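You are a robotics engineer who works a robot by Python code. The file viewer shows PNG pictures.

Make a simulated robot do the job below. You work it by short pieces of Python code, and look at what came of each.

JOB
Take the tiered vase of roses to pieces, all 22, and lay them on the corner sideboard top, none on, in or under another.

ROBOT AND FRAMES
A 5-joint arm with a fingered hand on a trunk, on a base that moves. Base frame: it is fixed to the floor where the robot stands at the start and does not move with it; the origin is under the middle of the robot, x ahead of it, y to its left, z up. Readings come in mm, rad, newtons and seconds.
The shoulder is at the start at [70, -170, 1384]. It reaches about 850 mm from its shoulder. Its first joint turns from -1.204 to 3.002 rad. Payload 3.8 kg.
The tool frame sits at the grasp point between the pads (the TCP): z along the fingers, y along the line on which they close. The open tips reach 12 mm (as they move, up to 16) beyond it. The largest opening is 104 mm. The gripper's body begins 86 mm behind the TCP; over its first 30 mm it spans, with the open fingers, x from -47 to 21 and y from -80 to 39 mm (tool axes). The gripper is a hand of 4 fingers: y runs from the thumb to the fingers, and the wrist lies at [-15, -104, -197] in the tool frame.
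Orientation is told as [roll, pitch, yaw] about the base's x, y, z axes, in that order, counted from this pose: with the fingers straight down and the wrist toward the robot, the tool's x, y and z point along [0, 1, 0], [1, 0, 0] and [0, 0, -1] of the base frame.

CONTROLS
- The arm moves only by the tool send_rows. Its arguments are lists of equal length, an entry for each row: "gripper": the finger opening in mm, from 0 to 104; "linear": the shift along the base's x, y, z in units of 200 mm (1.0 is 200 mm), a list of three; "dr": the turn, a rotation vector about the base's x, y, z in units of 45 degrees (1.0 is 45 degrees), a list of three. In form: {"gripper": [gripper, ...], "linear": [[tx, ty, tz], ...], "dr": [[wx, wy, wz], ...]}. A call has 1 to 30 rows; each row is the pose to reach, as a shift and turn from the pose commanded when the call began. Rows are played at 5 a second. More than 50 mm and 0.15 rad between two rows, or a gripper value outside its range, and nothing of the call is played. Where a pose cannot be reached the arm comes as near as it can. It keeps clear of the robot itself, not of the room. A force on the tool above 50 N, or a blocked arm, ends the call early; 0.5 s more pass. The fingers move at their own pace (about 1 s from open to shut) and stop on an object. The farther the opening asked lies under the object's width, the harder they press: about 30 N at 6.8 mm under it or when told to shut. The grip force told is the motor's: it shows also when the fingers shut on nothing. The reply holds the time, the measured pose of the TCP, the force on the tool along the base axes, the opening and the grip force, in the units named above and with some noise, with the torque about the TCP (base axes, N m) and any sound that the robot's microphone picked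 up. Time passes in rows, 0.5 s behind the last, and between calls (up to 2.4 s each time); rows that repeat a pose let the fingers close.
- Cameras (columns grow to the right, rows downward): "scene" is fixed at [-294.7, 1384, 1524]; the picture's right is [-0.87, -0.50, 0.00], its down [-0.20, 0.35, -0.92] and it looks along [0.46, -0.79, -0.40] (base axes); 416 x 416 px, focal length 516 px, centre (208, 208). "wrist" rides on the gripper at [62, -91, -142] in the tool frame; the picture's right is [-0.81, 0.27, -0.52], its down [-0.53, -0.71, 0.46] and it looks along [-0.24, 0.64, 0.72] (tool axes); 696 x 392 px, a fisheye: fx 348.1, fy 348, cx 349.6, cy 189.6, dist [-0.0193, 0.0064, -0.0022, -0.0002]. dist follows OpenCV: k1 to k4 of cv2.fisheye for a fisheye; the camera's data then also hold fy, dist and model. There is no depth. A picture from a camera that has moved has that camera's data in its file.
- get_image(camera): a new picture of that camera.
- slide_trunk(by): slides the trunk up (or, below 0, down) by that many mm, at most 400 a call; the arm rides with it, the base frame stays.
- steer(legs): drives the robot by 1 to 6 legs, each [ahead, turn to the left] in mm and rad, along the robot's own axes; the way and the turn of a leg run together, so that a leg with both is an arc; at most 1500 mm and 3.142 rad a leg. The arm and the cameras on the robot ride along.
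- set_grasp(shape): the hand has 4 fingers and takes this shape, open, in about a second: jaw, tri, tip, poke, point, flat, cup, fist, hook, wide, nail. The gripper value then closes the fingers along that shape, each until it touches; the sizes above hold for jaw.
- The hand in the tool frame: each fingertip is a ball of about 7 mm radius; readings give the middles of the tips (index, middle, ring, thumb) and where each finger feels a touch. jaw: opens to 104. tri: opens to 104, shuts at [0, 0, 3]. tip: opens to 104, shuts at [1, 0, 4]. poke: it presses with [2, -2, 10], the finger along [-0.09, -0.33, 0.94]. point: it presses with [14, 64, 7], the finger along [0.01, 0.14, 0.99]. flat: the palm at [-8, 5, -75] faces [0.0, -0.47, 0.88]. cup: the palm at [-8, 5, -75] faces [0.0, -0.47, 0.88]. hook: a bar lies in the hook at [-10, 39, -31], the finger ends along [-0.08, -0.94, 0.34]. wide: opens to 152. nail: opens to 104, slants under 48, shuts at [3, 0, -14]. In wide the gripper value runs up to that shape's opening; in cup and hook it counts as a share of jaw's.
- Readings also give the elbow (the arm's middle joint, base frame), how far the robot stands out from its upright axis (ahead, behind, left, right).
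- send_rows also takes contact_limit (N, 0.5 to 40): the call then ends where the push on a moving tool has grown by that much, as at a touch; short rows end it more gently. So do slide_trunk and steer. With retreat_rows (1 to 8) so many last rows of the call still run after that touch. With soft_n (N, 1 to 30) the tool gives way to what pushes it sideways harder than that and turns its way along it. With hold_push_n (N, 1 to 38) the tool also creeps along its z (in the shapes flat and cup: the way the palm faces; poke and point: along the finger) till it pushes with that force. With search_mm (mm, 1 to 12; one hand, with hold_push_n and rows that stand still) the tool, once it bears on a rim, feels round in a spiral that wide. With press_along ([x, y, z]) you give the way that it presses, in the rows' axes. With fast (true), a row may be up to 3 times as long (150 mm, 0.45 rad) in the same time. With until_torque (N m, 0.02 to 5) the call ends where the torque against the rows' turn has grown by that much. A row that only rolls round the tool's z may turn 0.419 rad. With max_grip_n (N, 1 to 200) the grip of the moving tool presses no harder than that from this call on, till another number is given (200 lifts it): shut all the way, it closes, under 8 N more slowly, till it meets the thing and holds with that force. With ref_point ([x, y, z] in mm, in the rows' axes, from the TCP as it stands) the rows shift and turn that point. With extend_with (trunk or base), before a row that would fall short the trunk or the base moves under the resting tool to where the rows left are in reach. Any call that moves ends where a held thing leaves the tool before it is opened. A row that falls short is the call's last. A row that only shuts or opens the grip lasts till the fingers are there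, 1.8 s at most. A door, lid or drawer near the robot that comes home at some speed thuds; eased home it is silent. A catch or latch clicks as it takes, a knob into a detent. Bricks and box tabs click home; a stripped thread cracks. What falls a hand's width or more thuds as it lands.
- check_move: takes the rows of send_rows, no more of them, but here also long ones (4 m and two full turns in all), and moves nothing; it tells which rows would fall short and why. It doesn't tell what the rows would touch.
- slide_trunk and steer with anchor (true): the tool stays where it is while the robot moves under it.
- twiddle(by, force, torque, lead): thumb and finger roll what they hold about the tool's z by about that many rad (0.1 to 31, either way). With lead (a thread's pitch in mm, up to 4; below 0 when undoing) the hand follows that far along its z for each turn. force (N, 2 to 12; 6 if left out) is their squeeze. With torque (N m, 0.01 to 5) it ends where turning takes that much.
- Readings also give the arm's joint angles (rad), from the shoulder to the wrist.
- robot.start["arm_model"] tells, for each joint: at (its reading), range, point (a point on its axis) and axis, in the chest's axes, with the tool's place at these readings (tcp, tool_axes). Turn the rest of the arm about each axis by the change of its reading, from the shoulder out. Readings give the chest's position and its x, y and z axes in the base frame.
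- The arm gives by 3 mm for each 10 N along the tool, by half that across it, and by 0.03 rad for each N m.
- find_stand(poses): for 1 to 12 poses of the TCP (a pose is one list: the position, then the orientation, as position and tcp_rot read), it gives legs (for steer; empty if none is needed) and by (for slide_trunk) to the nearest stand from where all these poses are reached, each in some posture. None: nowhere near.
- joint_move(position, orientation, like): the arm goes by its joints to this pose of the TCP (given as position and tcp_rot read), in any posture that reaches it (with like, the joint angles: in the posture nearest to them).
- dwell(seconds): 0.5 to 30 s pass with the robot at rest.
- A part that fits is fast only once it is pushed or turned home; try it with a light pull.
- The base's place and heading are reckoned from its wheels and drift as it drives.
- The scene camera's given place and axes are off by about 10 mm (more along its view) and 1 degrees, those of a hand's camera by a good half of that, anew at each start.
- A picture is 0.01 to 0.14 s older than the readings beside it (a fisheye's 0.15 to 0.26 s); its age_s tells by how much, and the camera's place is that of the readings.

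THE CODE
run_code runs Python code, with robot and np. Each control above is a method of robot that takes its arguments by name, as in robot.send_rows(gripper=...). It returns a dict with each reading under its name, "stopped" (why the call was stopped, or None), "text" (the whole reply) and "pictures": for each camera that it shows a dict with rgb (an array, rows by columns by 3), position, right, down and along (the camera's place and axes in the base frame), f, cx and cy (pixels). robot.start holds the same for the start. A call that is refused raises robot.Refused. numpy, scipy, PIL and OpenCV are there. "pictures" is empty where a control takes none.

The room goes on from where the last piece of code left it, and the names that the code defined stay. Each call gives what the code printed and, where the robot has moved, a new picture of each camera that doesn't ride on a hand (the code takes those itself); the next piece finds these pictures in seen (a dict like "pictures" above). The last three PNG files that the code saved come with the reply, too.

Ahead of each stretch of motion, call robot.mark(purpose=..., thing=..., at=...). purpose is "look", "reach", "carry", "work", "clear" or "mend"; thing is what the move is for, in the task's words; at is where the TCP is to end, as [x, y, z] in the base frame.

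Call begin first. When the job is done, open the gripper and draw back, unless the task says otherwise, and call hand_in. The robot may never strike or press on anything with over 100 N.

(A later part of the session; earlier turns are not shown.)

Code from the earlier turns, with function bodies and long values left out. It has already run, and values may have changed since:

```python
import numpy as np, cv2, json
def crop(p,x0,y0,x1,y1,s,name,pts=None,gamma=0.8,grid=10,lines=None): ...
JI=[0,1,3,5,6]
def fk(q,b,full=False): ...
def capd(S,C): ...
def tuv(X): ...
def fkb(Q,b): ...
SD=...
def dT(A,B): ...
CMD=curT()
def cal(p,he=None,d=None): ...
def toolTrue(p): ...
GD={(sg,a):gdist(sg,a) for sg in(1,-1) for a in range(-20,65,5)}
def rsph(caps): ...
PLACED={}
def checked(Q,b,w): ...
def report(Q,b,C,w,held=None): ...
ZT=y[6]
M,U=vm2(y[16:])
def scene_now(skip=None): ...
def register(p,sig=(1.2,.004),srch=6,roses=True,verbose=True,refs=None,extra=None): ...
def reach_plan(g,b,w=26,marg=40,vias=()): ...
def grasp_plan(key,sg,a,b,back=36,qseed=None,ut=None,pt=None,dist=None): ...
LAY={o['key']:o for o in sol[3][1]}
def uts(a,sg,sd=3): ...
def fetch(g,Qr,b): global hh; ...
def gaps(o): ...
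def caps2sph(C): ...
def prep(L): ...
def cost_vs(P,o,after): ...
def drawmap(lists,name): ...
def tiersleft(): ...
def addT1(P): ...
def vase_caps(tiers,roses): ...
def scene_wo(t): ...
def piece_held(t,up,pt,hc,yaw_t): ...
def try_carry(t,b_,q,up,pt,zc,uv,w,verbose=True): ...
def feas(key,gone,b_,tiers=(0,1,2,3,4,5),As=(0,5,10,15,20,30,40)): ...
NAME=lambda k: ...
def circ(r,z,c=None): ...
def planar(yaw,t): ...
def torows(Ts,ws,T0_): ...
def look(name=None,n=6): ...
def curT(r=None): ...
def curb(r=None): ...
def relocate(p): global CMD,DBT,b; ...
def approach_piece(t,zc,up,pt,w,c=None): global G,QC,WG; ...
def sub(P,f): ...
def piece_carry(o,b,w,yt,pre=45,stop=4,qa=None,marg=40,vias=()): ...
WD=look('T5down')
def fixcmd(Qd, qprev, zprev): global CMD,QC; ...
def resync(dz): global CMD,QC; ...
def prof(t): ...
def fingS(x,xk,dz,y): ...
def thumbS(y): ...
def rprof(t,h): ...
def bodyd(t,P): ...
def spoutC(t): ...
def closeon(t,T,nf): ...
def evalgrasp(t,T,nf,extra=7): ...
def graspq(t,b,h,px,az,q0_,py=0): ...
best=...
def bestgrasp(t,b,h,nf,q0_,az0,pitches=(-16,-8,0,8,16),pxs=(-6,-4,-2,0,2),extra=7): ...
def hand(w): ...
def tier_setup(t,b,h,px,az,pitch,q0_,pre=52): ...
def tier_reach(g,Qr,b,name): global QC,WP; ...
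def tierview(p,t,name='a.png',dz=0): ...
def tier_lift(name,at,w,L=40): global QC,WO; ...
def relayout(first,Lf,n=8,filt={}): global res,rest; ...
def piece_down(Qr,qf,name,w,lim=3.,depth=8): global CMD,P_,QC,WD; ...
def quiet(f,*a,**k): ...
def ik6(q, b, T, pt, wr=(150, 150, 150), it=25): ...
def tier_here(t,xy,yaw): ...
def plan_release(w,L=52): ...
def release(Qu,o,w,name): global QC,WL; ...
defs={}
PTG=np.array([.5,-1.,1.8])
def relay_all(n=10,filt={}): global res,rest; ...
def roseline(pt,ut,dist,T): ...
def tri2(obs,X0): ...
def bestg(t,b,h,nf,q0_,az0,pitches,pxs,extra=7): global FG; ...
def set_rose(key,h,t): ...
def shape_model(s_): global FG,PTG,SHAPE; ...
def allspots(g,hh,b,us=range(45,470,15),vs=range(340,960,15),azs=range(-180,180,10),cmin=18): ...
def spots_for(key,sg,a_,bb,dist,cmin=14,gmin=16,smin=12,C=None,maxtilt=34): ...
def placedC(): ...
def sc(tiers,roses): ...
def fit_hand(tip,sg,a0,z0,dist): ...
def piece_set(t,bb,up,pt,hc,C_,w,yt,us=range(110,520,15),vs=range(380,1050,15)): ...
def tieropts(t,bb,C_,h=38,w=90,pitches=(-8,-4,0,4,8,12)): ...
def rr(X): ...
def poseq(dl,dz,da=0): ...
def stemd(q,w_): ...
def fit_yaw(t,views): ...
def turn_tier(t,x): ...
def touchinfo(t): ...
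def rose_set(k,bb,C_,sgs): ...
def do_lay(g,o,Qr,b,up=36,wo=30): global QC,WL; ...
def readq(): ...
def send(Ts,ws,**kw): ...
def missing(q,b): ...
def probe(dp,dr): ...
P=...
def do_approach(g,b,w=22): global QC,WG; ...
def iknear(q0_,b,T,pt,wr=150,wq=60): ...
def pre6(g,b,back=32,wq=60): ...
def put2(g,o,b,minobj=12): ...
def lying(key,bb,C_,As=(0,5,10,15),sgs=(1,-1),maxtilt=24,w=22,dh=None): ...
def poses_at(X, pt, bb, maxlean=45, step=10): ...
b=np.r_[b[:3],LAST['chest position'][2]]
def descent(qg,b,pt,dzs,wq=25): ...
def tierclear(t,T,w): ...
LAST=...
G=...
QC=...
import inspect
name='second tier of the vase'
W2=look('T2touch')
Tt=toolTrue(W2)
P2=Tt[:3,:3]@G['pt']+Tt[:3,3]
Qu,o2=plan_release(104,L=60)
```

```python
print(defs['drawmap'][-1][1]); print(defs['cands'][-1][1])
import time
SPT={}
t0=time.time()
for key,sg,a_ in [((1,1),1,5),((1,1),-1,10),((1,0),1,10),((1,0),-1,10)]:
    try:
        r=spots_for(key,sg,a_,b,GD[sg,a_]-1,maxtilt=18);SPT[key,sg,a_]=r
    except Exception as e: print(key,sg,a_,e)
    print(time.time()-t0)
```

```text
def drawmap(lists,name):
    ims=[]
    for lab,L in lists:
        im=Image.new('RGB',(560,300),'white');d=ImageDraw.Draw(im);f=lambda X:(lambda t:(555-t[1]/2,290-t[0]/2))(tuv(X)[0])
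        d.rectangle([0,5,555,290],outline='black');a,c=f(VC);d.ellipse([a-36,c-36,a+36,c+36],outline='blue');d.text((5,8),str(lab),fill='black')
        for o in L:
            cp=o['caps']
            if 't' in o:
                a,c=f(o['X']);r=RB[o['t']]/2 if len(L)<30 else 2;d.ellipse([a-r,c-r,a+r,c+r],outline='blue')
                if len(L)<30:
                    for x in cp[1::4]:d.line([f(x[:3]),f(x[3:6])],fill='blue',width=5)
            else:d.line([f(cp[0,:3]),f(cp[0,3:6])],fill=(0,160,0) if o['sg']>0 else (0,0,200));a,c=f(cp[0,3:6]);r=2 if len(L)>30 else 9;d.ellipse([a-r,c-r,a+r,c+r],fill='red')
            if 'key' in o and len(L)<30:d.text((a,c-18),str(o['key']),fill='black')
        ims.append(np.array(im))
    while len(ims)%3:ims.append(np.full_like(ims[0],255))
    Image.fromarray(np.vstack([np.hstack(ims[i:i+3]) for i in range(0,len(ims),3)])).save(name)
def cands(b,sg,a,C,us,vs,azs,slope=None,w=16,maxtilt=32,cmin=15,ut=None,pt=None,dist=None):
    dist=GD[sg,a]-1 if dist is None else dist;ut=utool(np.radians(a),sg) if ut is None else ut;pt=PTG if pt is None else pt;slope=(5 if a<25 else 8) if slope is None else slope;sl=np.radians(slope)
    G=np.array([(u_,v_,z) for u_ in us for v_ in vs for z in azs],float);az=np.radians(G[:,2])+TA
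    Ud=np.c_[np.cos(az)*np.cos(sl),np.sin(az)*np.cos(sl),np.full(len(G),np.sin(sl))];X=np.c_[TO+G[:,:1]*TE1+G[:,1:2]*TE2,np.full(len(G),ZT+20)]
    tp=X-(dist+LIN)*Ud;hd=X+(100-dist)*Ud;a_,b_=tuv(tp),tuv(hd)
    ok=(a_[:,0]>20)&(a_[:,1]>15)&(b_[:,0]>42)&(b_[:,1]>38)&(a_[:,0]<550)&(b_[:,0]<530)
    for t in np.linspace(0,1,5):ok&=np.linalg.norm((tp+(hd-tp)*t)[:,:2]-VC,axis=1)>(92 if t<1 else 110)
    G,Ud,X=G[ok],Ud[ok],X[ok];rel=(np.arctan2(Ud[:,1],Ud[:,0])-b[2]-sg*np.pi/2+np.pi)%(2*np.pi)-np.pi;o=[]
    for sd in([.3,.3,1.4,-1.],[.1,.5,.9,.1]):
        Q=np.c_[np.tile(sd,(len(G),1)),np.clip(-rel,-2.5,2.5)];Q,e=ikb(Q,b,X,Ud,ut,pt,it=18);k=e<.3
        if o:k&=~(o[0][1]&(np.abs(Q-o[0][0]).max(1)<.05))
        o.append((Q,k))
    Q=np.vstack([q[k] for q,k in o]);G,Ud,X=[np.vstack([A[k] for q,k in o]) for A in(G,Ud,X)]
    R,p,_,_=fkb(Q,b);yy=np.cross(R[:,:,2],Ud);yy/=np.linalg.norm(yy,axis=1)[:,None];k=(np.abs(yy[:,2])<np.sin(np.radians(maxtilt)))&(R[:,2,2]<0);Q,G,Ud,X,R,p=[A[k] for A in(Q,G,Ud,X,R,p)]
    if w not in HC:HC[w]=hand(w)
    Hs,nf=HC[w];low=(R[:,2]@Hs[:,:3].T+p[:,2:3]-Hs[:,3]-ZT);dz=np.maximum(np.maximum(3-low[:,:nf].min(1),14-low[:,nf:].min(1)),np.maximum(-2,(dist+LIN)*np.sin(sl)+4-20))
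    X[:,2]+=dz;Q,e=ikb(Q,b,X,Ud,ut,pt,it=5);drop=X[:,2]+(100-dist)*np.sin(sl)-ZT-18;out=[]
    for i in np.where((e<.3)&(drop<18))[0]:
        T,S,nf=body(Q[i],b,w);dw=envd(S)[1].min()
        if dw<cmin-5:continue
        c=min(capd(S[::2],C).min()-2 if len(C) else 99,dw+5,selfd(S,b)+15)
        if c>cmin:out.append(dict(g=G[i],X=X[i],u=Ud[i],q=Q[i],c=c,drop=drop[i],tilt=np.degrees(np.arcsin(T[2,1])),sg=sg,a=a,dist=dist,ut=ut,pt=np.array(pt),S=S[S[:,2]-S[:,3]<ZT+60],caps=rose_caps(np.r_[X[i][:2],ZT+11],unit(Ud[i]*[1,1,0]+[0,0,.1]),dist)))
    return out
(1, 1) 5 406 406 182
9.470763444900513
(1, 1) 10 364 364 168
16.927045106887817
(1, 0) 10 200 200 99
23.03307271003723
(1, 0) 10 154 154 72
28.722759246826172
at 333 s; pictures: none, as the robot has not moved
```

```python
r=SPT[(1,1),1,5];print(type(r), r.keys() if isinstance(r,dict) else len(r))
for k,r in SPT.items():
    L=r['L'] if isinstance(r,dict) else r
    q0=best(k[0],b,(k[2],),C=scene_now(k[0]),sgs=(k[1],))[0][4]
    L=sorted(L,key=lambda o:np.abs(o['q']-q0).max()+.3*np.abs(o['q']-q0).sum()+.02*abs(o['tilt'])+.03*max(0,25-o['c']))
    print(k,q0.round(2))
    for o in L[:10]:
        o['rs']=rsph(o) if 'rs' not in o else o['rs']
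        print('  ',o['g'],o['q'].round(2),'c %.0f tilt %.0f drop %.0f'%(o['c'],o['tilt'],o['drop']),gaps(o))
    SPT[k]=L
P=list(PLACED.values())
drawmap([('placed',P)]+[(k,P+L[:3]) for k,L in SPT.items()],'m.png')
```

```text
<class 'list'> 182
((1, 1), 1, 5) [-0.66  1.07  1.58  0.04  2.  ]
   [315. 520.  90.] [ 0.11  0.53  1.25 -0.97  0.97] c 34 tilt 0 drop 4 [29, 36]
   [270. 520. 100.] [-0.05  0.52  1.45 -0.93  0.91] c 33 tilt 2 drop 4 [20, 34]
   [300. 520.  90.] [ 0.07  0.52  1.31 -1.    0.99] c 47 tilt -1 drop 4 [21, 49]
   [345. 445. 110.] [-0.16  0.7   1.24 -0.42  0.96] c 27 tilt 14 drop 4 [36, 34]
   [330. 505.  90.] [ 0.1   0.56  1.22 -0.92  0.99] c 25 tilt 2 drop 4 [44, 27]
   [285. 520.  90.] [ 0.04  0.51  1.36 -1.04  1.  ] c 44 tilt -1 drop 4 [18, 45]
   [285. 520. 100.] [-0.03  0.53  1.4  -0.89  0.9 ] c 43 tilt 3 drop 4 [18, 45]
   [315. 505. 100.] [-0.01  0.57  1.31 -0.8   0.92] c 39 tilt 6 drop 4 [39, 41]
   [270. 520.  90.] [ 0.01  0.5   1.41 -1.07  1.01] c 32 tilt -2 drop 4 [19, 34]
   [345. 460. 110.] [-0.12  0.68  1.23 -0.44  0.92] c 32 tilt 14 drop 4 [31, 34]
((1, 1), -1, 10) [-0.93  1.96  0.86  1.28  0.84]
   [345. 475. -70.] [-0.12  0.67  1.18 -0.27  0.93] c 30 tilt 18 drop 5 [23, 32]
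   [345. 490. -70.] [-0.09  0.64  1.17 -0.29  0.89] c 23 tilt 18 drop 5 [23, 25]
   [330. 490. -70.] [-0.13  0.64  1.24 -0.34  0.91] c 35 tilt 17 drop 5 [37, 37]
   [450. 340. -90.] [ 0.1   0.77  0.61 -0.09  1.08] c 16 tilt 18 drop 5 [33, 42]
   [330. 505. -70.] [-0.09  0.62  1.23 -0.36  0.88] c 30 tilt 17 drop 5 [37, 32]
   [435. 340. -90.] [ 0.    0.78  0.75 -0.18  1.15] c 16 tilt 16 drop 5 [18, 37]
   [330. 520. -70.] [-0.05  0.59  1.22 -0.38  0.85] c 25 tilt 16 drop 5 [27, 27]
   [315. 505. -70.] [-0.12  0.62  1.29 -0.41  0.89] c 39 tilt 15 drop 5 [33, 43]
   [315. 520. -70.] [-0.09  0.59  1.28 -0.43  0.86] c 38 tilt 15 drop 5 [20, 39]
   [300. 505. -70.] [-0.16  0.61  1.35 -0.46  0.91] c 39 tilt 14 drop 5 [32, 55]
Traceback (most recent call last):
  File "code225", line 4, in <module>
    q0=best(k[0],b,(k[2],),C=scene_now(k[0]),sgs=(k[1],))[0][4]
       ~~~~~~~~~~~~~~~~~~~~~~~~~~~~~~~~~~~~~~~~~~~~~~~~~~^^^
IndexError: list index out of range
at 333 s; pictures: none, as the robot has not moved
```

```python
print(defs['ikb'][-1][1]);print(np.array(SD).round(2), b, PTG)
for i in range(2):
  for key,sg,a_ in [((1,1),-1,10),((1,0),1,10)]:
    print(key,[(r[:4],r[4].round(2)) for r in best(key,b,(a_,),C=scene_now(key),sgs=(sg,))])
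print([(r[:4],r[4].round(2)) for r in best((1,0),b,(5,10),C=scene_now((1,0)))])
```

```text
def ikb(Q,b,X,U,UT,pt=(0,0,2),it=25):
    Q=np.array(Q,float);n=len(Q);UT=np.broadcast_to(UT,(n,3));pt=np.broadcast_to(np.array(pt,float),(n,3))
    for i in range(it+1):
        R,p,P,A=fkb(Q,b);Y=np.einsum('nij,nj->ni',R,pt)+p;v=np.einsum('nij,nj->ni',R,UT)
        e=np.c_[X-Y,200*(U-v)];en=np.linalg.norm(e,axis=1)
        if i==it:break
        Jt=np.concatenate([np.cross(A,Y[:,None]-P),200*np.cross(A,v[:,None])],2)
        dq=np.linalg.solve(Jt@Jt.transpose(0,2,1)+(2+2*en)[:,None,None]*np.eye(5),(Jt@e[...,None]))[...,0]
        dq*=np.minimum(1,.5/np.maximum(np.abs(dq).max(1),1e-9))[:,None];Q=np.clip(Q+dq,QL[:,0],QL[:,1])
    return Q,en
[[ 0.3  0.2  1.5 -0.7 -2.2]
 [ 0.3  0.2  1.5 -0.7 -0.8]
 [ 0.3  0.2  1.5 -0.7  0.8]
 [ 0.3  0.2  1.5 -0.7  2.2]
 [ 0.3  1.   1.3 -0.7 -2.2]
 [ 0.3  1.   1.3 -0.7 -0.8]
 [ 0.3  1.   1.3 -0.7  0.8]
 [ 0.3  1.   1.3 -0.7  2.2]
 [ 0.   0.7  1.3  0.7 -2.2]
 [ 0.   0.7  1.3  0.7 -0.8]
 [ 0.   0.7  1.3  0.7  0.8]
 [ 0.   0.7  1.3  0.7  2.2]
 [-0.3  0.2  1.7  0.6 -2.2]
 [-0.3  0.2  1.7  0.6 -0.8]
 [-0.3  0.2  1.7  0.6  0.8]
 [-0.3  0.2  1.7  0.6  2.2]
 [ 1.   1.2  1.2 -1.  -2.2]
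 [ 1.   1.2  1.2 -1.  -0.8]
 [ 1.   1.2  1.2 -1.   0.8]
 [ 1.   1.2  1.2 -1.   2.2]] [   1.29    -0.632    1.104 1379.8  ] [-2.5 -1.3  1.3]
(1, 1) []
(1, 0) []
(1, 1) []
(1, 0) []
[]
at 333 s; pictures: none, as the robot has not moved
```

```python
print(defs['fk'][-1][1]);print(defs['fkb'][-1][1]);print(robot.start['arm_model']);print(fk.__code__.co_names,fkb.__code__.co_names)
import types
used=set()
def names(c):
    s_=set(c.co_names)
    for x in c.co_consts:
        if isinstance(x,types.CodeType): s_|=names(x)
    return s_
for n_,f_ in list(globals().items()):
    if isinstance(f_,types.FunctionType) and (f_.__code__.co_filename.startswith('code') or f_.__code__.co_filename=='<string>'): used|=names(f_.__code__)
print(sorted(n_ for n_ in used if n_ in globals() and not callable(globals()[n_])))
```

```text
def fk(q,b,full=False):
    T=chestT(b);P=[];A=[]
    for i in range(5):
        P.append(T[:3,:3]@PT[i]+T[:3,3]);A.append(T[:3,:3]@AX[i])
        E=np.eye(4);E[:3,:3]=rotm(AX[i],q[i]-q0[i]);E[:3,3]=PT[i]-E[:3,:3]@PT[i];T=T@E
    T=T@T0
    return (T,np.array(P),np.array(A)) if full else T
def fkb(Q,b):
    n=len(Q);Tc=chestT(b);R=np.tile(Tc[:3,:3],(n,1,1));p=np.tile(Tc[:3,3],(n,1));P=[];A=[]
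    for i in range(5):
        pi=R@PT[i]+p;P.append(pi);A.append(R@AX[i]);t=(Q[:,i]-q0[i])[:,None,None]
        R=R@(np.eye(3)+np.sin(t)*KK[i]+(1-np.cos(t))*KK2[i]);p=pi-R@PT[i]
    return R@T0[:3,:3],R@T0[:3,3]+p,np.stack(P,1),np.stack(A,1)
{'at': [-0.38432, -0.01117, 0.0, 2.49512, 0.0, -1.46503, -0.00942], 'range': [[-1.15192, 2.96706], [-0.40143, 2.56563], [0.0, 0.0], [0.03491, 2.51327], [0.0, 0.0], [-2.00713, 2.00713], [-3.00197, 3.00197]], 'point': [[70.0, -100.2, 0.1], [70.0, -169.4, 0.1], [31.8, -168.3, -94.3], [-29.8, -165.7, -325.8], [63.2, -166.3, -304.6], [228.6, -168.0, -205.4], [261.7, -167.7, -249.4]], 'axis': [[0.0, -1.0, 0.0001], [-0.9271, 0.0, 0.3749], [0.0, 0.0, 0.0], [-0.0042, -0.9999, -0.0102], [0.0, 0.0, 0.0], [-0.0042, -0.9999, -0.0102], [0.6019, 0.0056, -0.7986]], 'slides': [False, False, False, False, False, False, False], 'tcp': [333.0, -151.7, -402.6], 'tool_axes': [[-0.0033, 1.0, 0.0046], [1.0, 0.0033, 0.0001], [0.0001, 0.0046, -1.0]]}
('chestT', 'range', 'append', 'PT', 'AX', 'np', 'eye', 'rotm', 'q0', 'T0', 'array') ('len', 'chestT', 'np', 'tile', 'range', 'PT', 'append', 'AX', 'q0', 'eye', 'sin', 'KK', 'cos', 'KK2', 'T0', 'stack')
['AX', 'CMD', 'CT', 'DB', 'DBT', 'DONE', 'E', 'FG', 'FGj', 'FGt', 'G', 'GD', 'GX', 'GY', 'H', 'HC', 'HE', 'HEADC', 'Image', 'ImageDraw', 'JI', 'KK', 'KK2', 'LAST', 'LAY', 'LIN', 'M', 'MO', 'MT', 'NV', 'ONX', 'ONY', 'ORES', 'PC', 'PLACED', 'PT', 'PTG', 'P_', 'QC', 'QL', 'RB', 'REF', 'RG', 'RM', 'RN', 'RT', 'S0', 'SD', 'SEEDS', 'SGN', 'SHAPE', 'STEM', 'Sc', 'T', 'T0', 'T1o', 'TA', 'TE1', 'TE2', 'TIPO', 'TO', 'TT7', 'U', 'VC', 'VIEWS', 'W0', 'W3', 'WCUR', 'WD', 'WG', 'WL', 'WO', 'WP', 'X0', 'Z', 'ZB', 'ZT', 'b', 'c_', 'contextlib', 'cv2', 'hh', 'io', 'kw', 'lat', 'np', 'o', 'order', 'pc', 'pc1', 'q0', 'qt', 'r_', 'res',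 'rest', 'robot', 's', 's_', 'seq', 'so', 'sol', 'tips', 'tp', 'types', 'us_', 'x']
at 333 s; pictures: none, as the robot has not moved
```

```python
q0=np.array(robot.start['arm_model']['at'])[JI];print(JI,q0)
print(np.abs(fk(QC,b)-CMD).max(), dT(fk(QC,b),CMD))
for kk_,rr_ in list(SPT.items()):
    LL=rr_['L'] if isinstance(rr_,dict) else rr_
    qg_=best(kk_[0],b,(kk_[2],),C=scene_now(kk_[0]),sgs=(kk_[1],))[0][4]
    LL=sorted(LL,key=lambda o:np.abs(o['q']-qg_).max()+.3*np.abs(o['q']-qg_).sum()+.02*abs(o['tilt'])+.03*max(0,25-o['c']))
    print(kk_,qg_.round(2))
    for o in LL[:8]:
        o['rs']=rsph(o) if 'rs' not in o else o['rs']
        print('  ',o['g'],o['q'].round(2),'c %.0f tilt %.0f drop %.0f'%(o['c'],o['tilt'],o['drop']),gaps(o))
    SPT[kk_]=LL
PP=list(PLACED.values())
drawmap([('placed',PP)]+[(kk_,PP+LL[:3]) for kk_,LL in SPT.items()],'m.png');print(QC)
```

```text
[0, 1, 3, 5, 6] [-0.384 -0.011  2.495 -1.465 -0.009]
0.0 (array([0., 0., 0.]), array([0., 0., 0.]))
((1, 1), 1, 5) [-0.66  1.07  1.58  0.04  2.  ]
   [315. 520.  90.] [ 0.11  0.53  1.25 -0.97  0.97] c 34 tilt 0 drop 4 [29, 36]
   [270. 520. 100.] [-0.05  0.52  1.45 -0.93  0.91] c 33 tilt 2 drop 4 [20, 34]
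   [300. 520.  90.] [ 0.07  0.52  1.31 -1.    0.99] c 47 tilt -1 drop 4 [21, 49]
   [345. 445. 110.] [-0.16  0.7   1.24 -0.42  0.96] c 27 tilt 14 drop 4 [36, 34]
   [330. 505.  90.] [ 0.1   0.56  1.22 -0.92  0.99] c 25 tilt 2 drop 4 [44, 27]
   [285. 520.  90.] [ 0.04  0.51  1.36 -1.04  1.  ] c 44 tilt -1 drop 4 [18, 45]
   [285. 520. 100.] [-0.03  0.53  1.4  -0.89  0.9 ] c 43 tilt 3 drop 4 [18, 45]
   [315. 505. 100.] [-0.01  0.57  1.31 -0.8   0.92] c 39 tilt 6 drop 4 [39, 41]
((1, 1), -1, 10) [-0.65  0.87  1.77 -0.23 -1.18]
   [270. 535. -70.] [-0.13  0.54  1.44 -0.6   0.85] c 26 tilt 11 drop 5 [26, 28]
   [270. 520. -70.] [-0.17  0.57  1.45 -0.57  0.89] c 36 tilt 11 drop 5 [29, 38]
   [285. 520. -70.] [-0.15  0.58  1.4  -0.53  0.88] c 46 tilt 13 drop 5 [23, 48]
   [330. 565. -70.] [ 0.06  0.52  1.16 -0.44  0.75] c 30 tilt 15 drop 5 [20, 32]
   [300. 520. -70.] [-0.12  0.58  1.34 -0.48  0.87] c 46 tilt 14 drop 5 [18, 51]
   [330. 550. -70.] [ 0.02  0.54  1.19 -0.42  0.78] c 25 tilt 16 drop 5 [16, 27]
   [300. 505. -70.] [-0.16  0.61  1.35 -0.46  0.91] c 39 tilt 14 drop 5 [32, 55]
   [315. 520. -70.] [-0.09  0.59  1.28 -0.43  0.86] c 38 tilt 15 drop 5 [20, 39]
((1, 0), 1, 10) [-0.1   0.82  1.41 -1.24  2.5 ]
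   [300. 535.  20.] [ 0.54  0.44  0.72 -1.49  1.82] c 24 tilt -14 drop 4 [32, 43]
   [315. 505.  30.] [ 0.47  0.48  0.79 -1.44  1.66] c 26 tilt -12 drop 4 [19, 42]
   [315. 490.  30.] [ 0.43  0.5   0.84 -1.46  1.67] c 23 tilt -11 drop 4 [19, 51]
   [315. 520.  20.] [ 0.58  0.46  0.64 -1.44  1.8 ] c 32 tilt -13 drop 4 [18, 42]
   [300. 550.  20.] [ 0.59  0.42  0.66 -1.46  1.82] c 28 tilt -15 drop 4 [20, 30]
   [315. 475.  20.] [ 0.46  0.51  0.78 -1.5   1.81] c 16 tilt -9 drop 4 [20, 57]
   [300. 520.  20.] [ 0.51  0.45  0.77 -1.51  1.83] c 18 tilt -13 drop 4 [32, 55]
   [300. 535.  30.] [ 0.49  0.44  0.81 -1.46  1.68] c 26 tilt -14 drop 4 [34, 43]
((1, 0), -1, 10) [ 0.05  0.71  1.31 -1.11 -0.58]
   [345. 580. -90.] [ 0.32  0.46  0.99 -0.84  0.92] c 17 tilt 0 drop 5 [28, 19]
   [330. 580. -90.] [ 0.27  0.46  1.07 -0.89  0.94] c 16 tilt -1 drop 5 [27, 21]
   [345. 595. -90.] [ 0.37  0.44  0.93 -0.85  0.89] c 16 tilt -1 drop 5 [19, 16]
   [ 330.  565. -100.] [ 0.3   0.47  1.05 -1.    1.08] c 19 tilt -4 drop 5 [37, 23]
   [ 330.  580. -100.] [ 0.35  0.45  0.99 -1.01  1.06] c 19 tilt -6 drop 5 [32, 21]
   [ 315.  565. -100.] [ 0.25  0.46  1.12 -1.04  1.1 ] c 15 tilt -5 drop 5 [30, 26]
   [ 330.  565. -110.] [ 0.36  0.46  0.98 -1.09  1.21] c 23 tilt -8 drop 5 [26, 25]
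   [ 315.  565. -110.] [ 0.31  0.45  1.06 -1.14  1.24] c 23 tilt -9 drop 5 [37, 25]
[ 0.566  0.172  1.012 -0.758 -0.457]
at 333 s; pictures: m.png
```

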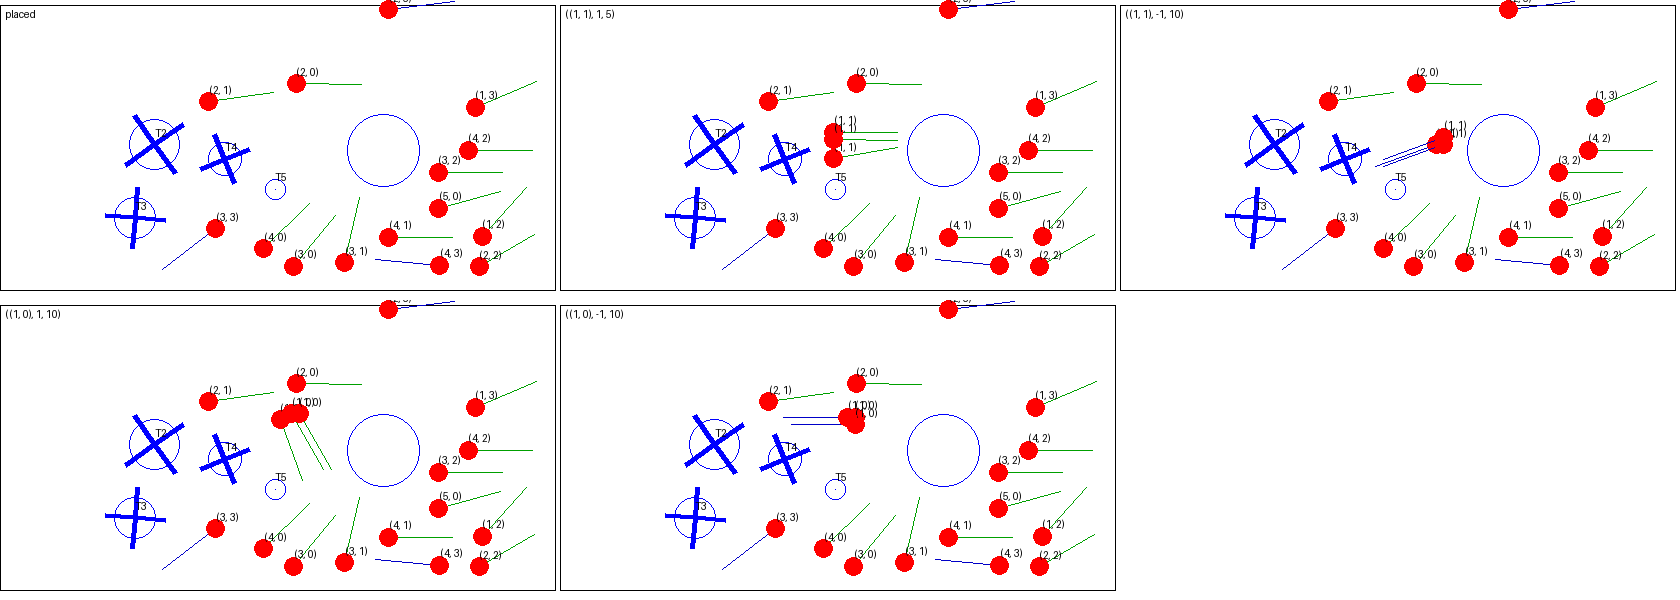

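```python
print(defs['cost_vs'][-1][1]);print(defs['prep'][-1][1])
Cn=np.vstack([vase_caps(tiersleft(),[])]+[o['caps'] for o in PLACED.values()])
L2=spots_for((1,0),1,10,b,GD[1,10]-1,C=Cn,maxtilt=16)
L1=[o for o in SPT[(1,1),1,5] if abs(o['tilt'])<14]
for o in L1+L2:
    if 'rs' not in o:o['rs']=rsph(o)
    o['gp']=gaps(o)
L2=[o for o in L2 if not(o['g'][0]>390 and o['g'][1]<400)]
pr=prep(L2);pairs=[]
for o in L1:
    c=cost_vs(pr,o,True)
    for i,o2 in enumerate(L2):
        sc_=min(c[1][i],30)+min(o['gp'][0],30)+min(o2['gp'][0],30)+1.5*min(c[1][i],o['gp'][0],o2['gp'][0],30)+1.5*min(c[2][i],o['gp'][1],o2['gp'][1],o['c'],o2['c'],28)-.4*abs(o['tilt'])-.4*abs(o2['tilt'])-4*abs(o['q'][4]-2)-4*abs(o2['q'][4]-2.5)
        pairs.append((sc_,o,o2,c[1][i],c[2][i]))
pairs.sort(key=lambda x:-x[0])
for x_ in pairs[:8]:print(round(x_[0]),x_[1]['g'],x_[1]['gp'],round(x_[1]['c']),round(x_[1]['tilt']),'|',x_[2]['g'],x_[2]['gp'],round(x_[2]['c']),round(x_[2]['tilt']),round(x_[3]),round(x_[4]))
drawmap([(i,PP+list(pairs[i][1:3])) for i in range(6)],'m.png')
```

```text
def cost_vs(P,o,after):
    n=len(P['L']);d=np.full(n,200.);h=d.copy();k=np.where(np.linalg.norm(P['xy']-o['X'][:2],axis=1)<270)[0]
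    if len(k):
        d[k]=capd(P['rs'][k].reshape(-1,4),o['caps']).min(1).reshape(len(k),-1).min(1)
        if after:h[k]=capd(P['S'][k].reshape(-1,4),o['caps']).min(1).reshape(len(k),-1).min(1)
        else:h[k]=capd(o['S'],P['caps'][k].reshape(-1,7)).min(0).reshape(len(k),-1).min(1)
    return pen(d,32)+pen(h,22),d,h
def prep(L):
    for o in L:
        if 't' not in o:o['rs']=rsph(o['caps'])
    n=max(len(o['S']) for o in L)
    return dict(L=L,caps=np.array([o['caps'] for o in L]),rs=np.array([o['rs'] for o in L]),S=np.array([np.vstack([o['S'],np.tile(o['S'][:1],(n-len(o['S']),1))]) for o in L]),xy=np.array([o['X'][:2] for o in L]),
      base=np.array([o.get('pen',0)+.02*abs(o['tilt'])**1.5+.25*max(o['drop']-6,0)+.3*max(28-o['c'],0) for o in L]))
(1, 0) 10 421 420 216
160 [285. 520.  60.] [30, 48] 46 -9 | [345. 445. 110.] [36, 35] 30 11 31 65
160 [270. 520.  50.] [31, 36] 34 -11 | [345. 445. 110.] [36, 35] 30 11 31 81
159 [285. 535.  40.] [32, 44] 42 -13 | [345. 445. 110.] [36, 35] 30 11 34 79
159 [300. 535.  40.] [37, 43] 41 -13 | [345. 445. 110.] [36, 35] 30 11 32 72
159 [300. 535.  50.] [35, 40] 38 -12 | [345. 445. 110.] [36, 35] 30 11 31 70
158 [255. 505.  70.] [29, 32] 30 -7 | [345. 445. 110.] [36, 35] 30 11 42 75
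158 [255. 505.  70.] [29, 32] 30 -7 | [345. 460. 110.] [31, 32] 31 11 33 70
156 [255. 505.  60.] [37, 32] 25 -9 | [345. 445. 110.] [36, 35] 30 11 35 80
at 333 s; pictures: m.png
```

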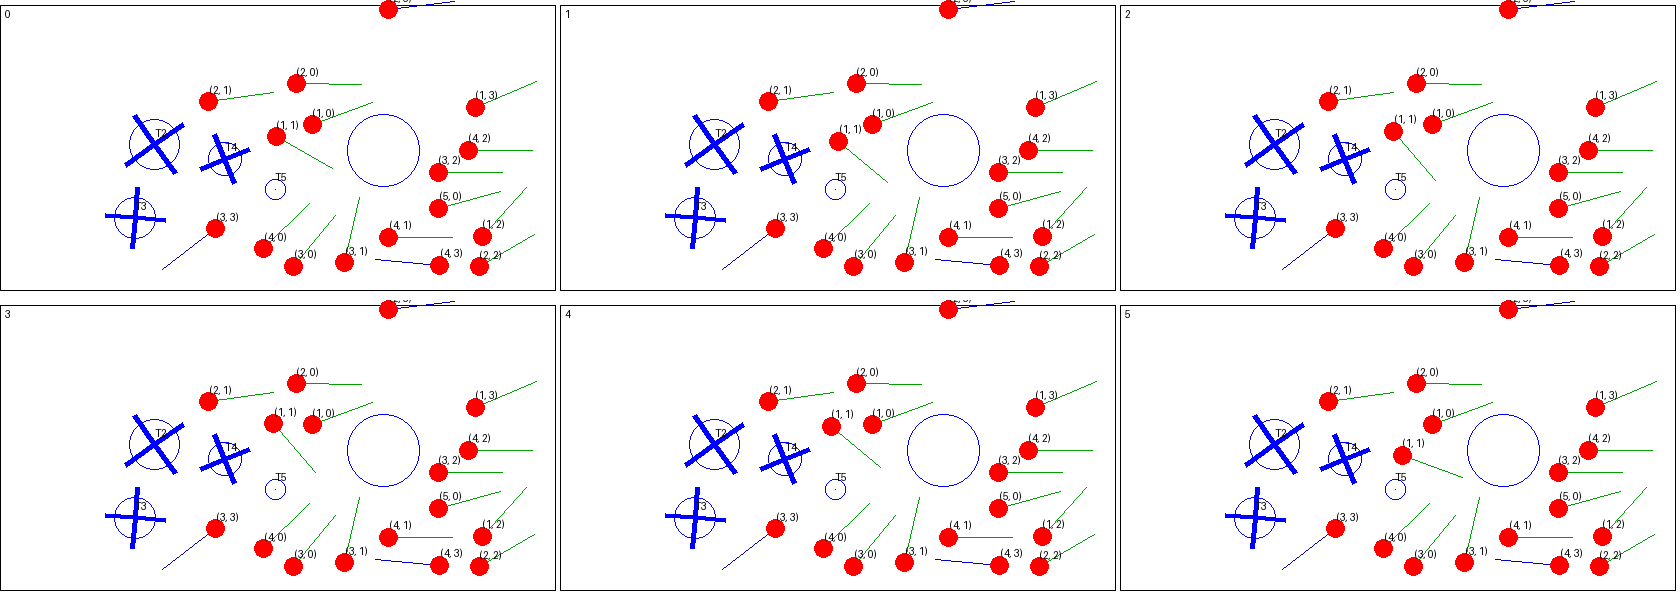

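```python
T1c=vase_caps(tiersleft(),[]);print(np.c_[tuv(T1c[:,:3]),T1c[:,2]-ZT,tuv(T1c[:,3:6]),T1c[:,5]-ZT,T1c[:,6]].round())
def flat(c):
    c=np.array(c,float);c[:,2]=0;c[:,5]=0;return c
def gap2d(c1,c2):
    S_=caps2sph(flat(c1));return capd(S_,flat(c2)).min()
def gaps2d(o,extra=()):
    it=[('T1',T1c)]+[(k_,x['caps']) for k_,x in PLACED.items() if x is not o]+[('x',x['caps']) for x in extra]
    d=[(gap2d(o['caps'],c),k_) for k_,c in it];return min(d,key=lambda t:t[0])
for k_,x in PLACED.items():print(k_,gaps2d(x))
```

```text
[[279. 343.   5. 344. 334.   5.   8.]
 [279. 343.   5. 344. 354.   5.   8.]
 [279. 343.   5. 337. 373.   5.   8.]
 [279. 343.   5. 326. 389.   5.   8.]
 [279. 343.   5. 310. 401.   5.   8.]
 [279. 343.   5. 292. 407.   5.   8.]
 [279. 343.   5. 272. 408.   5.   8.]
 [279. 343.   5. 253. 403.   5.   8.]
 [279. 343.   5. 236. 393.   5.   8.]
 [279. 343.   5. 223. 378.   5.   8.]
 [279. 343.   5. 215. 360.   5.   8.]
 [279. 343.   5. 213. 340.   5.   8.]
 [279. 343.   5. 216. 321.   5.   8.]
 [279. 343.   5. 226. 303.   5.   8.]
 [279. 343.   5. 240. 289.   5.   8.]
 [279. 343.   5. 257. 280.   5.   8.]
 [279. 343.   5. 276. 277.   5.   8.]
 [279. 343.   5. 296. 279.   5.   8.]
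 [279. 343.   5. 314. 287.   5.   8.]
 [279. 343.   5. 329. 300.   5.   8.]
 [279. 343.   5. 339. 316.   5.   8.]
 [323. 337.  26. 313. 338.  52.  17.]
 [320. 360.  26. 311. 356.  52.  17.]
 [306. 378.  26. 300. 370.  52.  17.]
 [284. 387.  26. 283. 377.  52.  17.]
 [261. 384.  26. 265. 375.  52.  17.]
 [243. 370.  26. 251. 364.  52.  17.]
 [234. 348.  26. 244. 347.  52.  17.]
 [237. 325.  26. 247. 329.  52.  17.]
 [252. 307.  26. 258. 315.  52.  17.]
 [273. 298.  26. 275. 308.  52.  17.]
 [296. 301.  26. 292. 310.  52.  17.]
 [315. 316.  26. 307. 322.  52.  17.]
 [357. 370.  64. 331. 361.  35.   8.]
 [252. 421.  64. 261. 395.  35.   8.]
 [200. 315.  64. 226. 324.  35.   8.]
 [306. 264.  64. 297. 290.  35.   8.]]
(5, 0) (np.float64(27.30306219899606), (1, 2))
(2, 2) (np.float64(17.1000944021145), (1, 2))
(1, 2) (np.float64(17.1000944021145), (2, 2))
(3, 2) (np.float64(21.960215207971316), 'T1')
(4, 2) (np.float64(21.99999999999995), (3, 2))
(1, 3) (np.float64(44.52918728711131), (4, 2))
(4, 3) (np.float64(26.91330616241232), (4, 1))
(4, 1) (np.float64(22.904229515136464), (4, 3))
(4, 0) (np.float64(28.260315639608308), (3, 0))
T5 (np.float64(43.46614684068042), (4, 0))
T4 (np.float64(32.97623384807818), 'T2')
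(3, 1) (np.float64(29.941885741062066), 'T1')
(3, 0) (np.float64(28.260315639608308), (4, 0))
(3, 3) (np.float64(61.50840679916229), 'T3')
T3 (np.float64(32.11077606235226), 'T2')
(2, 1) (np.float64(23.711700567384483), (2, 0))
(2, 0) (np.float64(23.711700567384483), (2, 1))
(2, 3) (np.float64(135.47588733523634), (2, 0))
T2 (np.float64(32.11077606235226), 'T3')
at 333 s; pictures: none, as the robot has not moved
```

```python
for o in L1+L2:o['g2']=gaps2d(o)[0]
A1=[o for o in L1 if o['g2']>18];A2=[o for o in L2 if o['g2']>18];print(len(A1),len(A2))
pr=prep(A2);pairs=[]
for o in A1:
    c=cost_vs(pr,o,True)
    for i,o2 in enumerate(A2):
        sc_=min(c[1][i],30)+min(o['g2'],30)+min(o2['g2'],30)+1.5*min(c[1][i],o['g2'],o2['g2'],30)+1.5*min(c[2][i],o['gp'][1],o2['gp'][1],o['c'],o2['c'],28)-.4*abs(o['tilt'])-.4*abs(o2['tilt'])-4*abs(o['q'][4]-2)-4*abs(o2['q'][4]-2.5)
        pairs.append((sc_,o,o2,c[1][i],c[2][i]))
pairs.sort(key=lambda x:-x[0])
for x_ in pairs[:8]:print(round(x_[0]),x_[1]['g'],round(x_[1]['g2']),round(x_[1]['c']),round(x_[1]['tilt']),'|',x_[2]['g'],round(x_[2]['g2']),round(x_[2]['c']),round(x_[2]['tilt']),round(x_[3]),round(x_[4]))
drawmap([(i,PP+list(pairs[i][1:3])) for i in range(6)],'m.png')
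```

```text
106 143
143 [330. 550.  80.] 29 20 -6 | [255. 505.  60.] 29 30 -11 28 26
140 [285. 520.  30.] 34 30 -12 | [360. 430. 110.] 26 21 13 32 79
140 [300. 535.  20.] 31 41 -14 | [360. 430. 110.] 26 21 13 36 78
140 [270. 520.  40.] 35 28 -12 | [360. 430. 110.] 26 21 13 45 95
140 [285. 520.  40.] 43 38 -12 | [360. 430. 110.] 26 21 13 38 86
140 [300. 520.  40.] 36 44 -12 | [360. 430. 110.] 26 21 13 34 79
140 [285. 535.  30.] 31 41 -13 | [360. 430. 110.] 26 21 13 46 92
140 [270. 520.  50.] 31 34 -11 | [360. 430. 110.] 26 21 13 52 101
at 333 s; pictures: m.png
```

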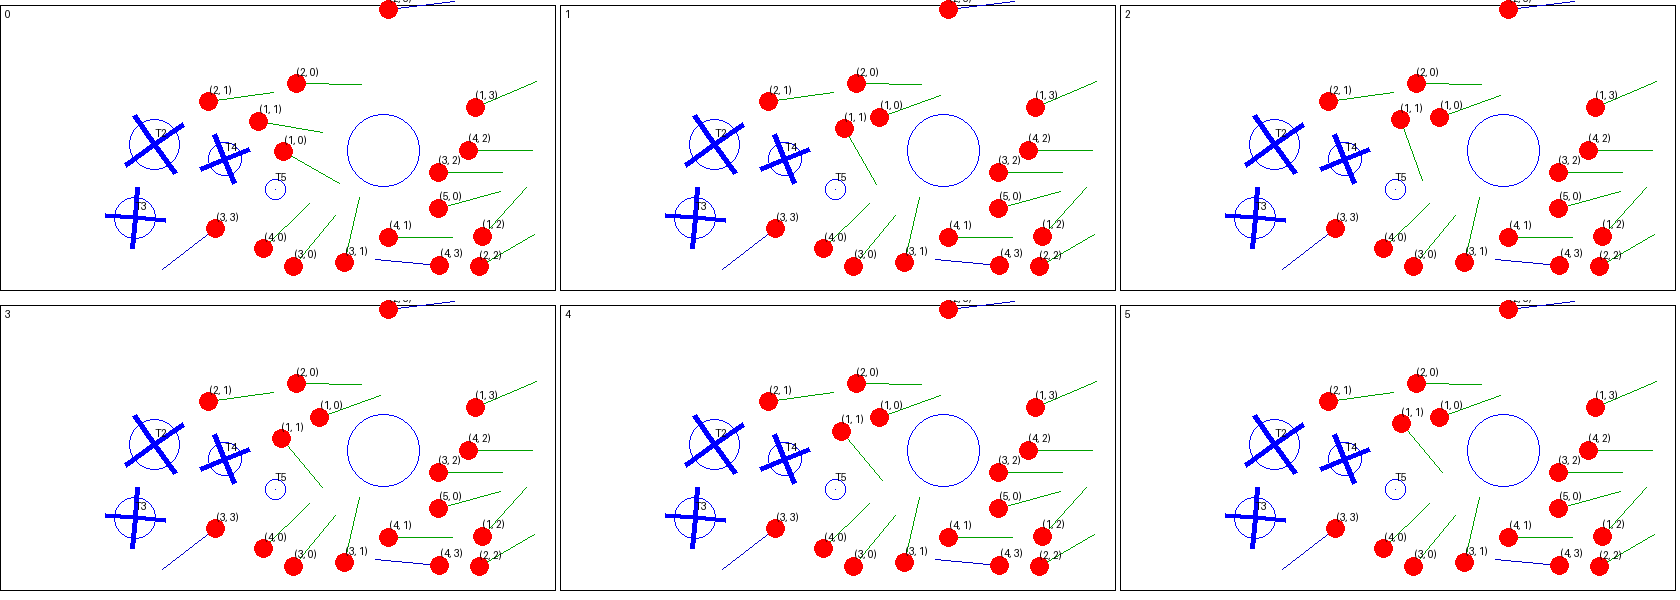

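```python
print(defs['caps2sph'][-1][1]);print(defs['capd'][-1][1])
def gap2d(c1,c2):
    t=np.linspace(0,1,30)[:,None,None]
    A=(c1[:,:2]*(1-t)+c1[:,3:5]*t).reshape(-1,2);ra=np.tile(c1[:,6],30)
    d=c2[:,3:5]-c2[:,:2];l=np.maximum((d*d).sum(1),1e-9);w=A[:,None]-c2[None,:,:2];s2=np.clip((w*d).sum(2)/l,0,1)
    return (np.linalg.norm(w-s2[...,None]*d,axis=2)-ra[:,None]-c2[:,6]).min()
print(gaps2d(pairs[1][2]),pairs[1][2]['caps'].round())
print([(k_,round(gaps2d(x)[0]),gaps2d(x)[1]) for k_,x in PLACED.items()])
```

```text
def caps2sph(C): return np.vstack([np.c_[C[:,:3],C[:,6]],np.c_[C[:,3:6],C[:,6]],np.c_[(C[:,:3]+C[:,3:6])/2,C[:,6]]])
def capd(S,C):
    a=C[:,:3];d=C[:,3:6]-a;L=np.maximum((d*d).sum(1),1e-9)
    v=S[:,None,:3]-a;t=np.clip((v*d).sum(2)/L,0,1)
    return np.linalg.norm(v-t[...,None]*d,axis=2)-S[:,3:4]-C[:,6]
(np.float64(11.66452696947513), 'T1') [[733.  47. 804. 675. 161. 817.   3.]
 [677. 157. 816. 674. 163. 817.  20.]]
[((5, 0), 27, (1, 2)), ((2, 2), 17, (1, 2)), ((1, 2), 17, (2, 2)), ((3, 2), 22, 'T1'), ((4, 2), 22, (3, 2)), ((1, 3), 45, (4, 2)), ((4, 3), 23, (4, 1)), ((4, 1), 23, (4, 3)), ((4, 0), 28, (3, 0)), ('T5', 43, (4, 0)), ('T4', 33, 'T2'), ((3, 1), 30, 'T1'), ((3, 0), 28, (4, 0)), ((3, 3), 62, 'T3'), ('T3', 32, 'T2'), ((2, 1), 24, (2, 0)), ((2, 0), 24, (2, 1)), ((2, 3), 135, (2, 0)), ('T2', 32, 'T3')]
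at 333 s; pictures: none, as the robot has not moved
```

```python
for o in L1+L2:o['g2']=gaps2d(o)[0]
A1=[o for o in L1 if o['g2']>16];A2=[o for o in L2 if o['g2']>16];print(len(A1),len(A2))
pr=prep(A2);pairs=[]
for o in A1:
    c=cost_vs(pr,o,True)
    for i,o2 in enumerate(A2):
        if c[1][i]<12:continue
        d12=gap2d(o['caps'],o2['caps'])
        sc_=min(d12,30)+min(o['g2'],30)+min(o2['g2'],30)+1.5*min(d12,o['g2'],o2['g2'],30)+1.5*min(c[2][i],o['gp'][1],o2['gp'][1],o['c'],o2['c'],28)-.4*abs(o['tilt'])-.4*abs(o2['tilt'])-4*abs(o['q'][4]-2)-4*abs(o2['q'][4]-2.5)
        pairs.append((sc_,o,o2,d12,c[2][i]))
pairs.sort(key=lambda x:-x[0])
for x_ in pairs[:8]:print(round(x_[0]),x_[1]['g'],round(x_[1]['g2']),round(x_[1]['c']),round(x_[1]['tilt']),'|',x_[2]['g'],round(x_[2]['g2']),round(x_[2]['c']),round(x_[2]['tilt']),round(x_[3]),round(x_[4]))
drawmap([(i,PP+list(pairs[i][1:3])) for i in range(6)],'m.png')
```

```text
128 165
140 [330. 550.  80.] 29 20 -6 | [255. 505.  60.] 27 30 -11 28 26
138 [300. 505.  30.] 34 33 -11 | [465. 400. 100.] 23 26 16 105 129
138 [300. 520.  20.] 32 34 -12 | [465. 400. 100.] 23 26 16 107 134
137 [285. 505.  40.] 31 30 -10 | [465. 400. 100.] 23 26 16 125 145
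137 [285. 520.  30.] 34 30 -12 | [465. 400. 100.] 23 26 16 126 149
137 [300. 520.  30.] 36 41 -12 | [465. 400. 100.] 23 26 16 114 141
137 [300. 535.  20.] 31 41 -14 | [465. 400. 100.] 23 26 16 117 146
137 [300. 520.  10.] 29 29 -12 | [465. 400. 100.] 23 26 16 101 127
at 333 s; pictures: m.png
```

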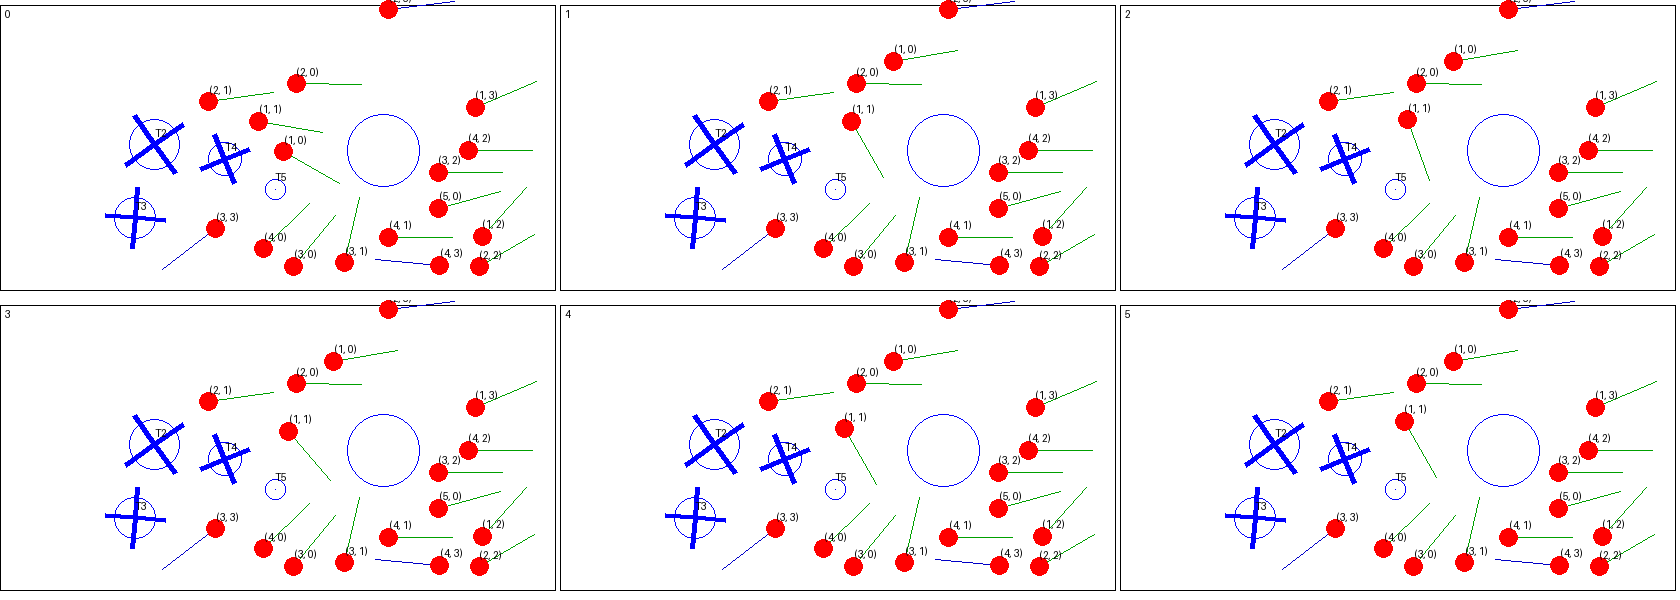

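```python
LAY[1,1]=pairs[0][1];LAY[1,0]=pairs[0][2];LAY[1,1]['key']=(1,1);LAY[1,0]['key']=(1,0)
key=(1,1);g=grasp_plan(key,1,5,b,ut=uts(5,1),back=32);pre6(g,b,wq=100)
Qr,m=reach_plan(g,b);print(Qr.round(2));print(np.c_[tuv(fkb(Qr,b)[1]),fkb(Qr,b)[1][:,2]-ZT].round().astype(int).tolist());print(checked(Qr,b,26))
print(report(Qr[:5],b,scene_now(),104))
```

```text
(1, 1) grasp (27, 1, 5, 3) e 0.00 0.00 [-0.645  1.059  1.535  0.134  1.963] clear [ 28.  87.  70. 219.] pre [-0.725  1.195  1.461  0.298  2.084] 22 0.25 z [-0.29  0.62 -0.73]
pre [-0.73  1.2   1.47  0.29  2.07] 20 0.25 turn 6.3
n 17 obj [35, 45, 45, 48, 50, 52, 41, 40, 52, 47, 46, 42, 40, 33, 28, 23, 22] min obj/table/wall/self [ 22. 101.  73.  75.]
[[ 0.53  0.19  1.06 -0.74 -0.39]
 [ 0.45  0.24  1.16 -0.68 -0.24]
 [ 0.37  0.29  1.25 -0.62 -0.08]
 [ 0.27  0.36  1.33 -0.53  0.1 ]
 [ 0.17  0.45  1.4  -0.44  0.3 ]
 [ 0.07  0.54  1.44 -0.34  0.5 ]
 [-0.03  0.65  1.47 -0.24  0.69]
 [-0.13  0.76  1.48 -0.14  0.89]
 [-0.24  0.86  1.47 -0.03  1.09]
 [-0.34  0.97  1.45  0.08  1.28]
 [-0.45  1.07  1.42  0.19  1.48]
 [-0.54  1.14  1.4   0.26  1.66]
 [-0.62  1.19  1.4   0.3   1.81]
 [-0.68  1.21  1.42  0.31  1.95]
 [-0.71  1.21  1.45  0.3   2.02]
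 [-0.72  1.2   1.46  0.29  2.06]
 [-0.73  1.2   1.47  0.29  2.07]]
[[295, 790, 114], [305, 770, 121], [314, 747, 127], [323, 719, 134], [329, 687, 142], [334, 655, 148], [336, 622, 154], [336, 588, 157], [332, 555, 157], [326, 521, 155], [318, 488, 151], [306, 462, 147], [291, 445, 143], [271, 437, 136], [256, 435, 130], [249, 435, 128], [248, 435, 127]]
True
n 5 obj [43, 42, 35, 31, 41] min obj/table/wall/self [ 31.  98. 181.  75.]
[ 30.795  97.888 181.059  75.475]
at 335 s; pictures: scene
```

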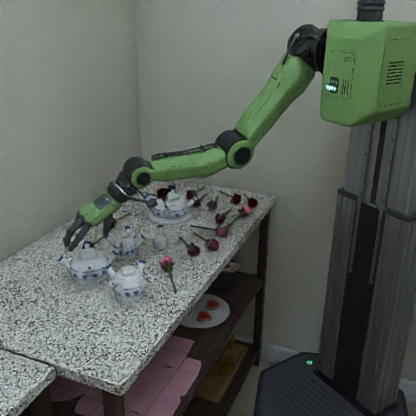

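```python
for a_,bk in((0,28),(5,26),(25,28),(30,30)):
    g=grasp_plan(key,1,a_,b,ut=uts(a_,1),back=bk);pre6(g,b,back=bk,wq=100)
    Qr,m=reach_plan(g,b);print(a_,'max q2',Qr[:,1].max().round(2))
```

```text
(1, 1) grasp (28, 1, 0, 3) e 0.00 0.00 [-0.615  1.019  1.468  0.249  1.98 ] clear [ 28.  86.  72. 214.] pre [-0.675  1.124  1.412  0.373  2.075] 19 0.25 z [-0.32  0.67 -0.67]
pre [-0.68  1.13  1.42  0.37  2.06] 19 0.25 turn 4.8
n 18 obj [35, 44, 45, 50, 57, 46, 40, 39, 51, 50, 49, 45, 42, 38, 29, 24, 20, 20] min obj/table/wall/self [20. 98. 71. 76.]
0 max q2 1.16
(1, 1) grasp (27, 1, 5, 3) e 0.00 0.00 [-0.645  1.059  1.535  0.134  1.963] clear [ 28.  87.  70. 219.] pre [-0.711  1.172  1.478  0.265  2.063] 18 0.25 z [-0.29  0.62 -0.73]
pre [-0.71  1.18  1.49  0.25  2.05] 17 0.25 turn 5.1
n 17 obj [36, 45, 46, 51, 56, 49, 41, 42, 52, 46, 44, 42, 39, 29, 23, 20, 19] min obj/table/wall/self [19. 98. 72. 76.]
5 max q2 1.19
(1, 1) grasp (29, 1, 25, 2) e 0.01 0.00 [-0.665  1.097  1.797 -0.422  1.805] clear [ 30.  94.  70. 223.] pre [-0.849  1.385  1.716 -0.166  2.052] 16 0.25 z [-0.08  0.39 -0.92]
pre [-0.78  1.28  1.86 -0.54  1.94] 15 0.25 turn 7.9
n 16 obj [36, 48, 49, 53, 61, 62, 51, 40, 41, 44, 43, 35, 24, 22, 20, 19] min obj/table/wall/self [ 19. 104.  78.  76.]
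25 max q2 1.29
(1, 1) grasp (30, 1, 30, 3) e 0.00 0.00 [-0.63   1.051  1.848 -0.578  1.713] clear [ 30.  96.  72. 218.] pre [-0.869  1.415  1.78  -0.303  2.038] 16 0.25 z [-0.01  0.33 -0.94]
pre [-0.73  1.21  1.92 -0.7   1.83] 18 0.25 turn 7.1
n 15 obj [37, 50, 46, 55, 59, 63, 46, 40, 43, 43, 39, 27, 23, 21, 20] min obj/table/wall/self [ 20. 105.  73.  76.]
30 max q2 1.21
at 335 s; pictures: none, as the robot has not moved
```

```python
g=grasp_plan(key,1,0,b,ut=uts(0,1),back=28);pre6(g,b,back=28,wq=100)
Qr,m=reach_plan(g,b)
robot.mark(purpose='reach',thing=NAME(key),at=g['X'].round().tolist())
rr_=robot.set_grasp(shape='jaw');print(rr_['stopped'],rr_['gripper_width']);WCUR=104;shape_model('jaw')
ok_=quiet(fetch,g,Qr,b);print(ok_,LAST['stopped'])
```

```text
(1, 1) grasp (28, 1, 0, 3) e 0.00 0.00 [-0.615  1.019  1.468  0.249  1.98 ] clear [ 28.  86.  72. 214.] pre [-0.675  1.124  1.412  0.373  2.075] 19 0.25 z [-0.32  0.67 -0.67]
pre [-0.68  1.13  1.42  0.37  2.06] 19 0.25 turn 4.8
n 18 obj [35, 44, 45, 50, 57, 46, 40, 39, 51, 50, 49, 45, 42, 38, 29, 24, 20, 20] min obj/table/wall/self [20. 98. 71. 76.]
None 103.2
pos [578.9, 125.3, 928.8] err [-1.4  3.   0.8] [ 0.003 -0.008  0.002] F [0.4, 0.5, 0.6] w 25.8 0.0 chest 1380.2 t 339.6
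["joints allow a turn about the tool's z of: [0.349, 0.0]"]
reg d [ 1.3 -1.5  0.5] [-0.001 -0.004 -0.   ] table 543 0.13 {'11': (5, 0.5, 0.1)}
true-cmd (array([0.1, 2.1, 2. ]), array([ 0.   , -0.011,  0.001]))
n 5 obj [28, 25, 25, 25, 25] min obj/table/wall/self [ 25.  84.  71. 213.]
pos [568.1, 144.0, 912.8] err [-1.1  1.9 -0.3] [-0.002 -0.008  0.001] F [-0.7, 0.4, -0.5] w 23.2 0.0 chest 1380.2 t 341.0
["joints allow a turn about the tool's z of: [0.0, 0.0]"]
reg d [-0.8  0.1  0.9] [-0.001 -0.002  0.003] table 521 0.12 {'11': (5, -0.9, 1.3), '10': (4, 0.3, -0.1)}
true-cmd (array([-0.2,  2.4,  1.3]), array([-0.003, -0.011,  0.003])) grasp point off (tool) [ 0.2  0.3 -1.1] touch None
pos [569.3, 143.7, 913.9] err [-0.4  2.   0.2] [-0.002 -0.011  0.004] F [1.1, -0.5, -0.9] w 1.1 7.8 chest 1380.2 t 343.1
['touch: [[8.0, 0.4, 4.2], [-11.1, -1.1, 2.7], [-26.7, -1.8, 3.4], [0.8, -6.6, 3.0]]', "joints allow a turn about the tool's z of: [0.0, 0.0]"]
pos [555.8, 168.9, 944.9] err [-1.3  2.1  0. ] [-0.005 -0.004  0.004] F [-1.1, 0.2, 0.5] w 1.0 8.2 chest 1378.6 t 345.2
['touch: [[7.3, 0.9, 3.8], [-11.7, -1.2, 3.0], [-26.5, -3.2, 3.6], [-0.7, -6.3, 2.8]]', "joints allow a turn about the tool's z of: [0.0, -0.175]"]
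in hand: score 6.93 a -2 side 8 [-2.5 -1.3  2.8]

True None
at 345 s; pictures: scene, a.png, c.png, b.png
```

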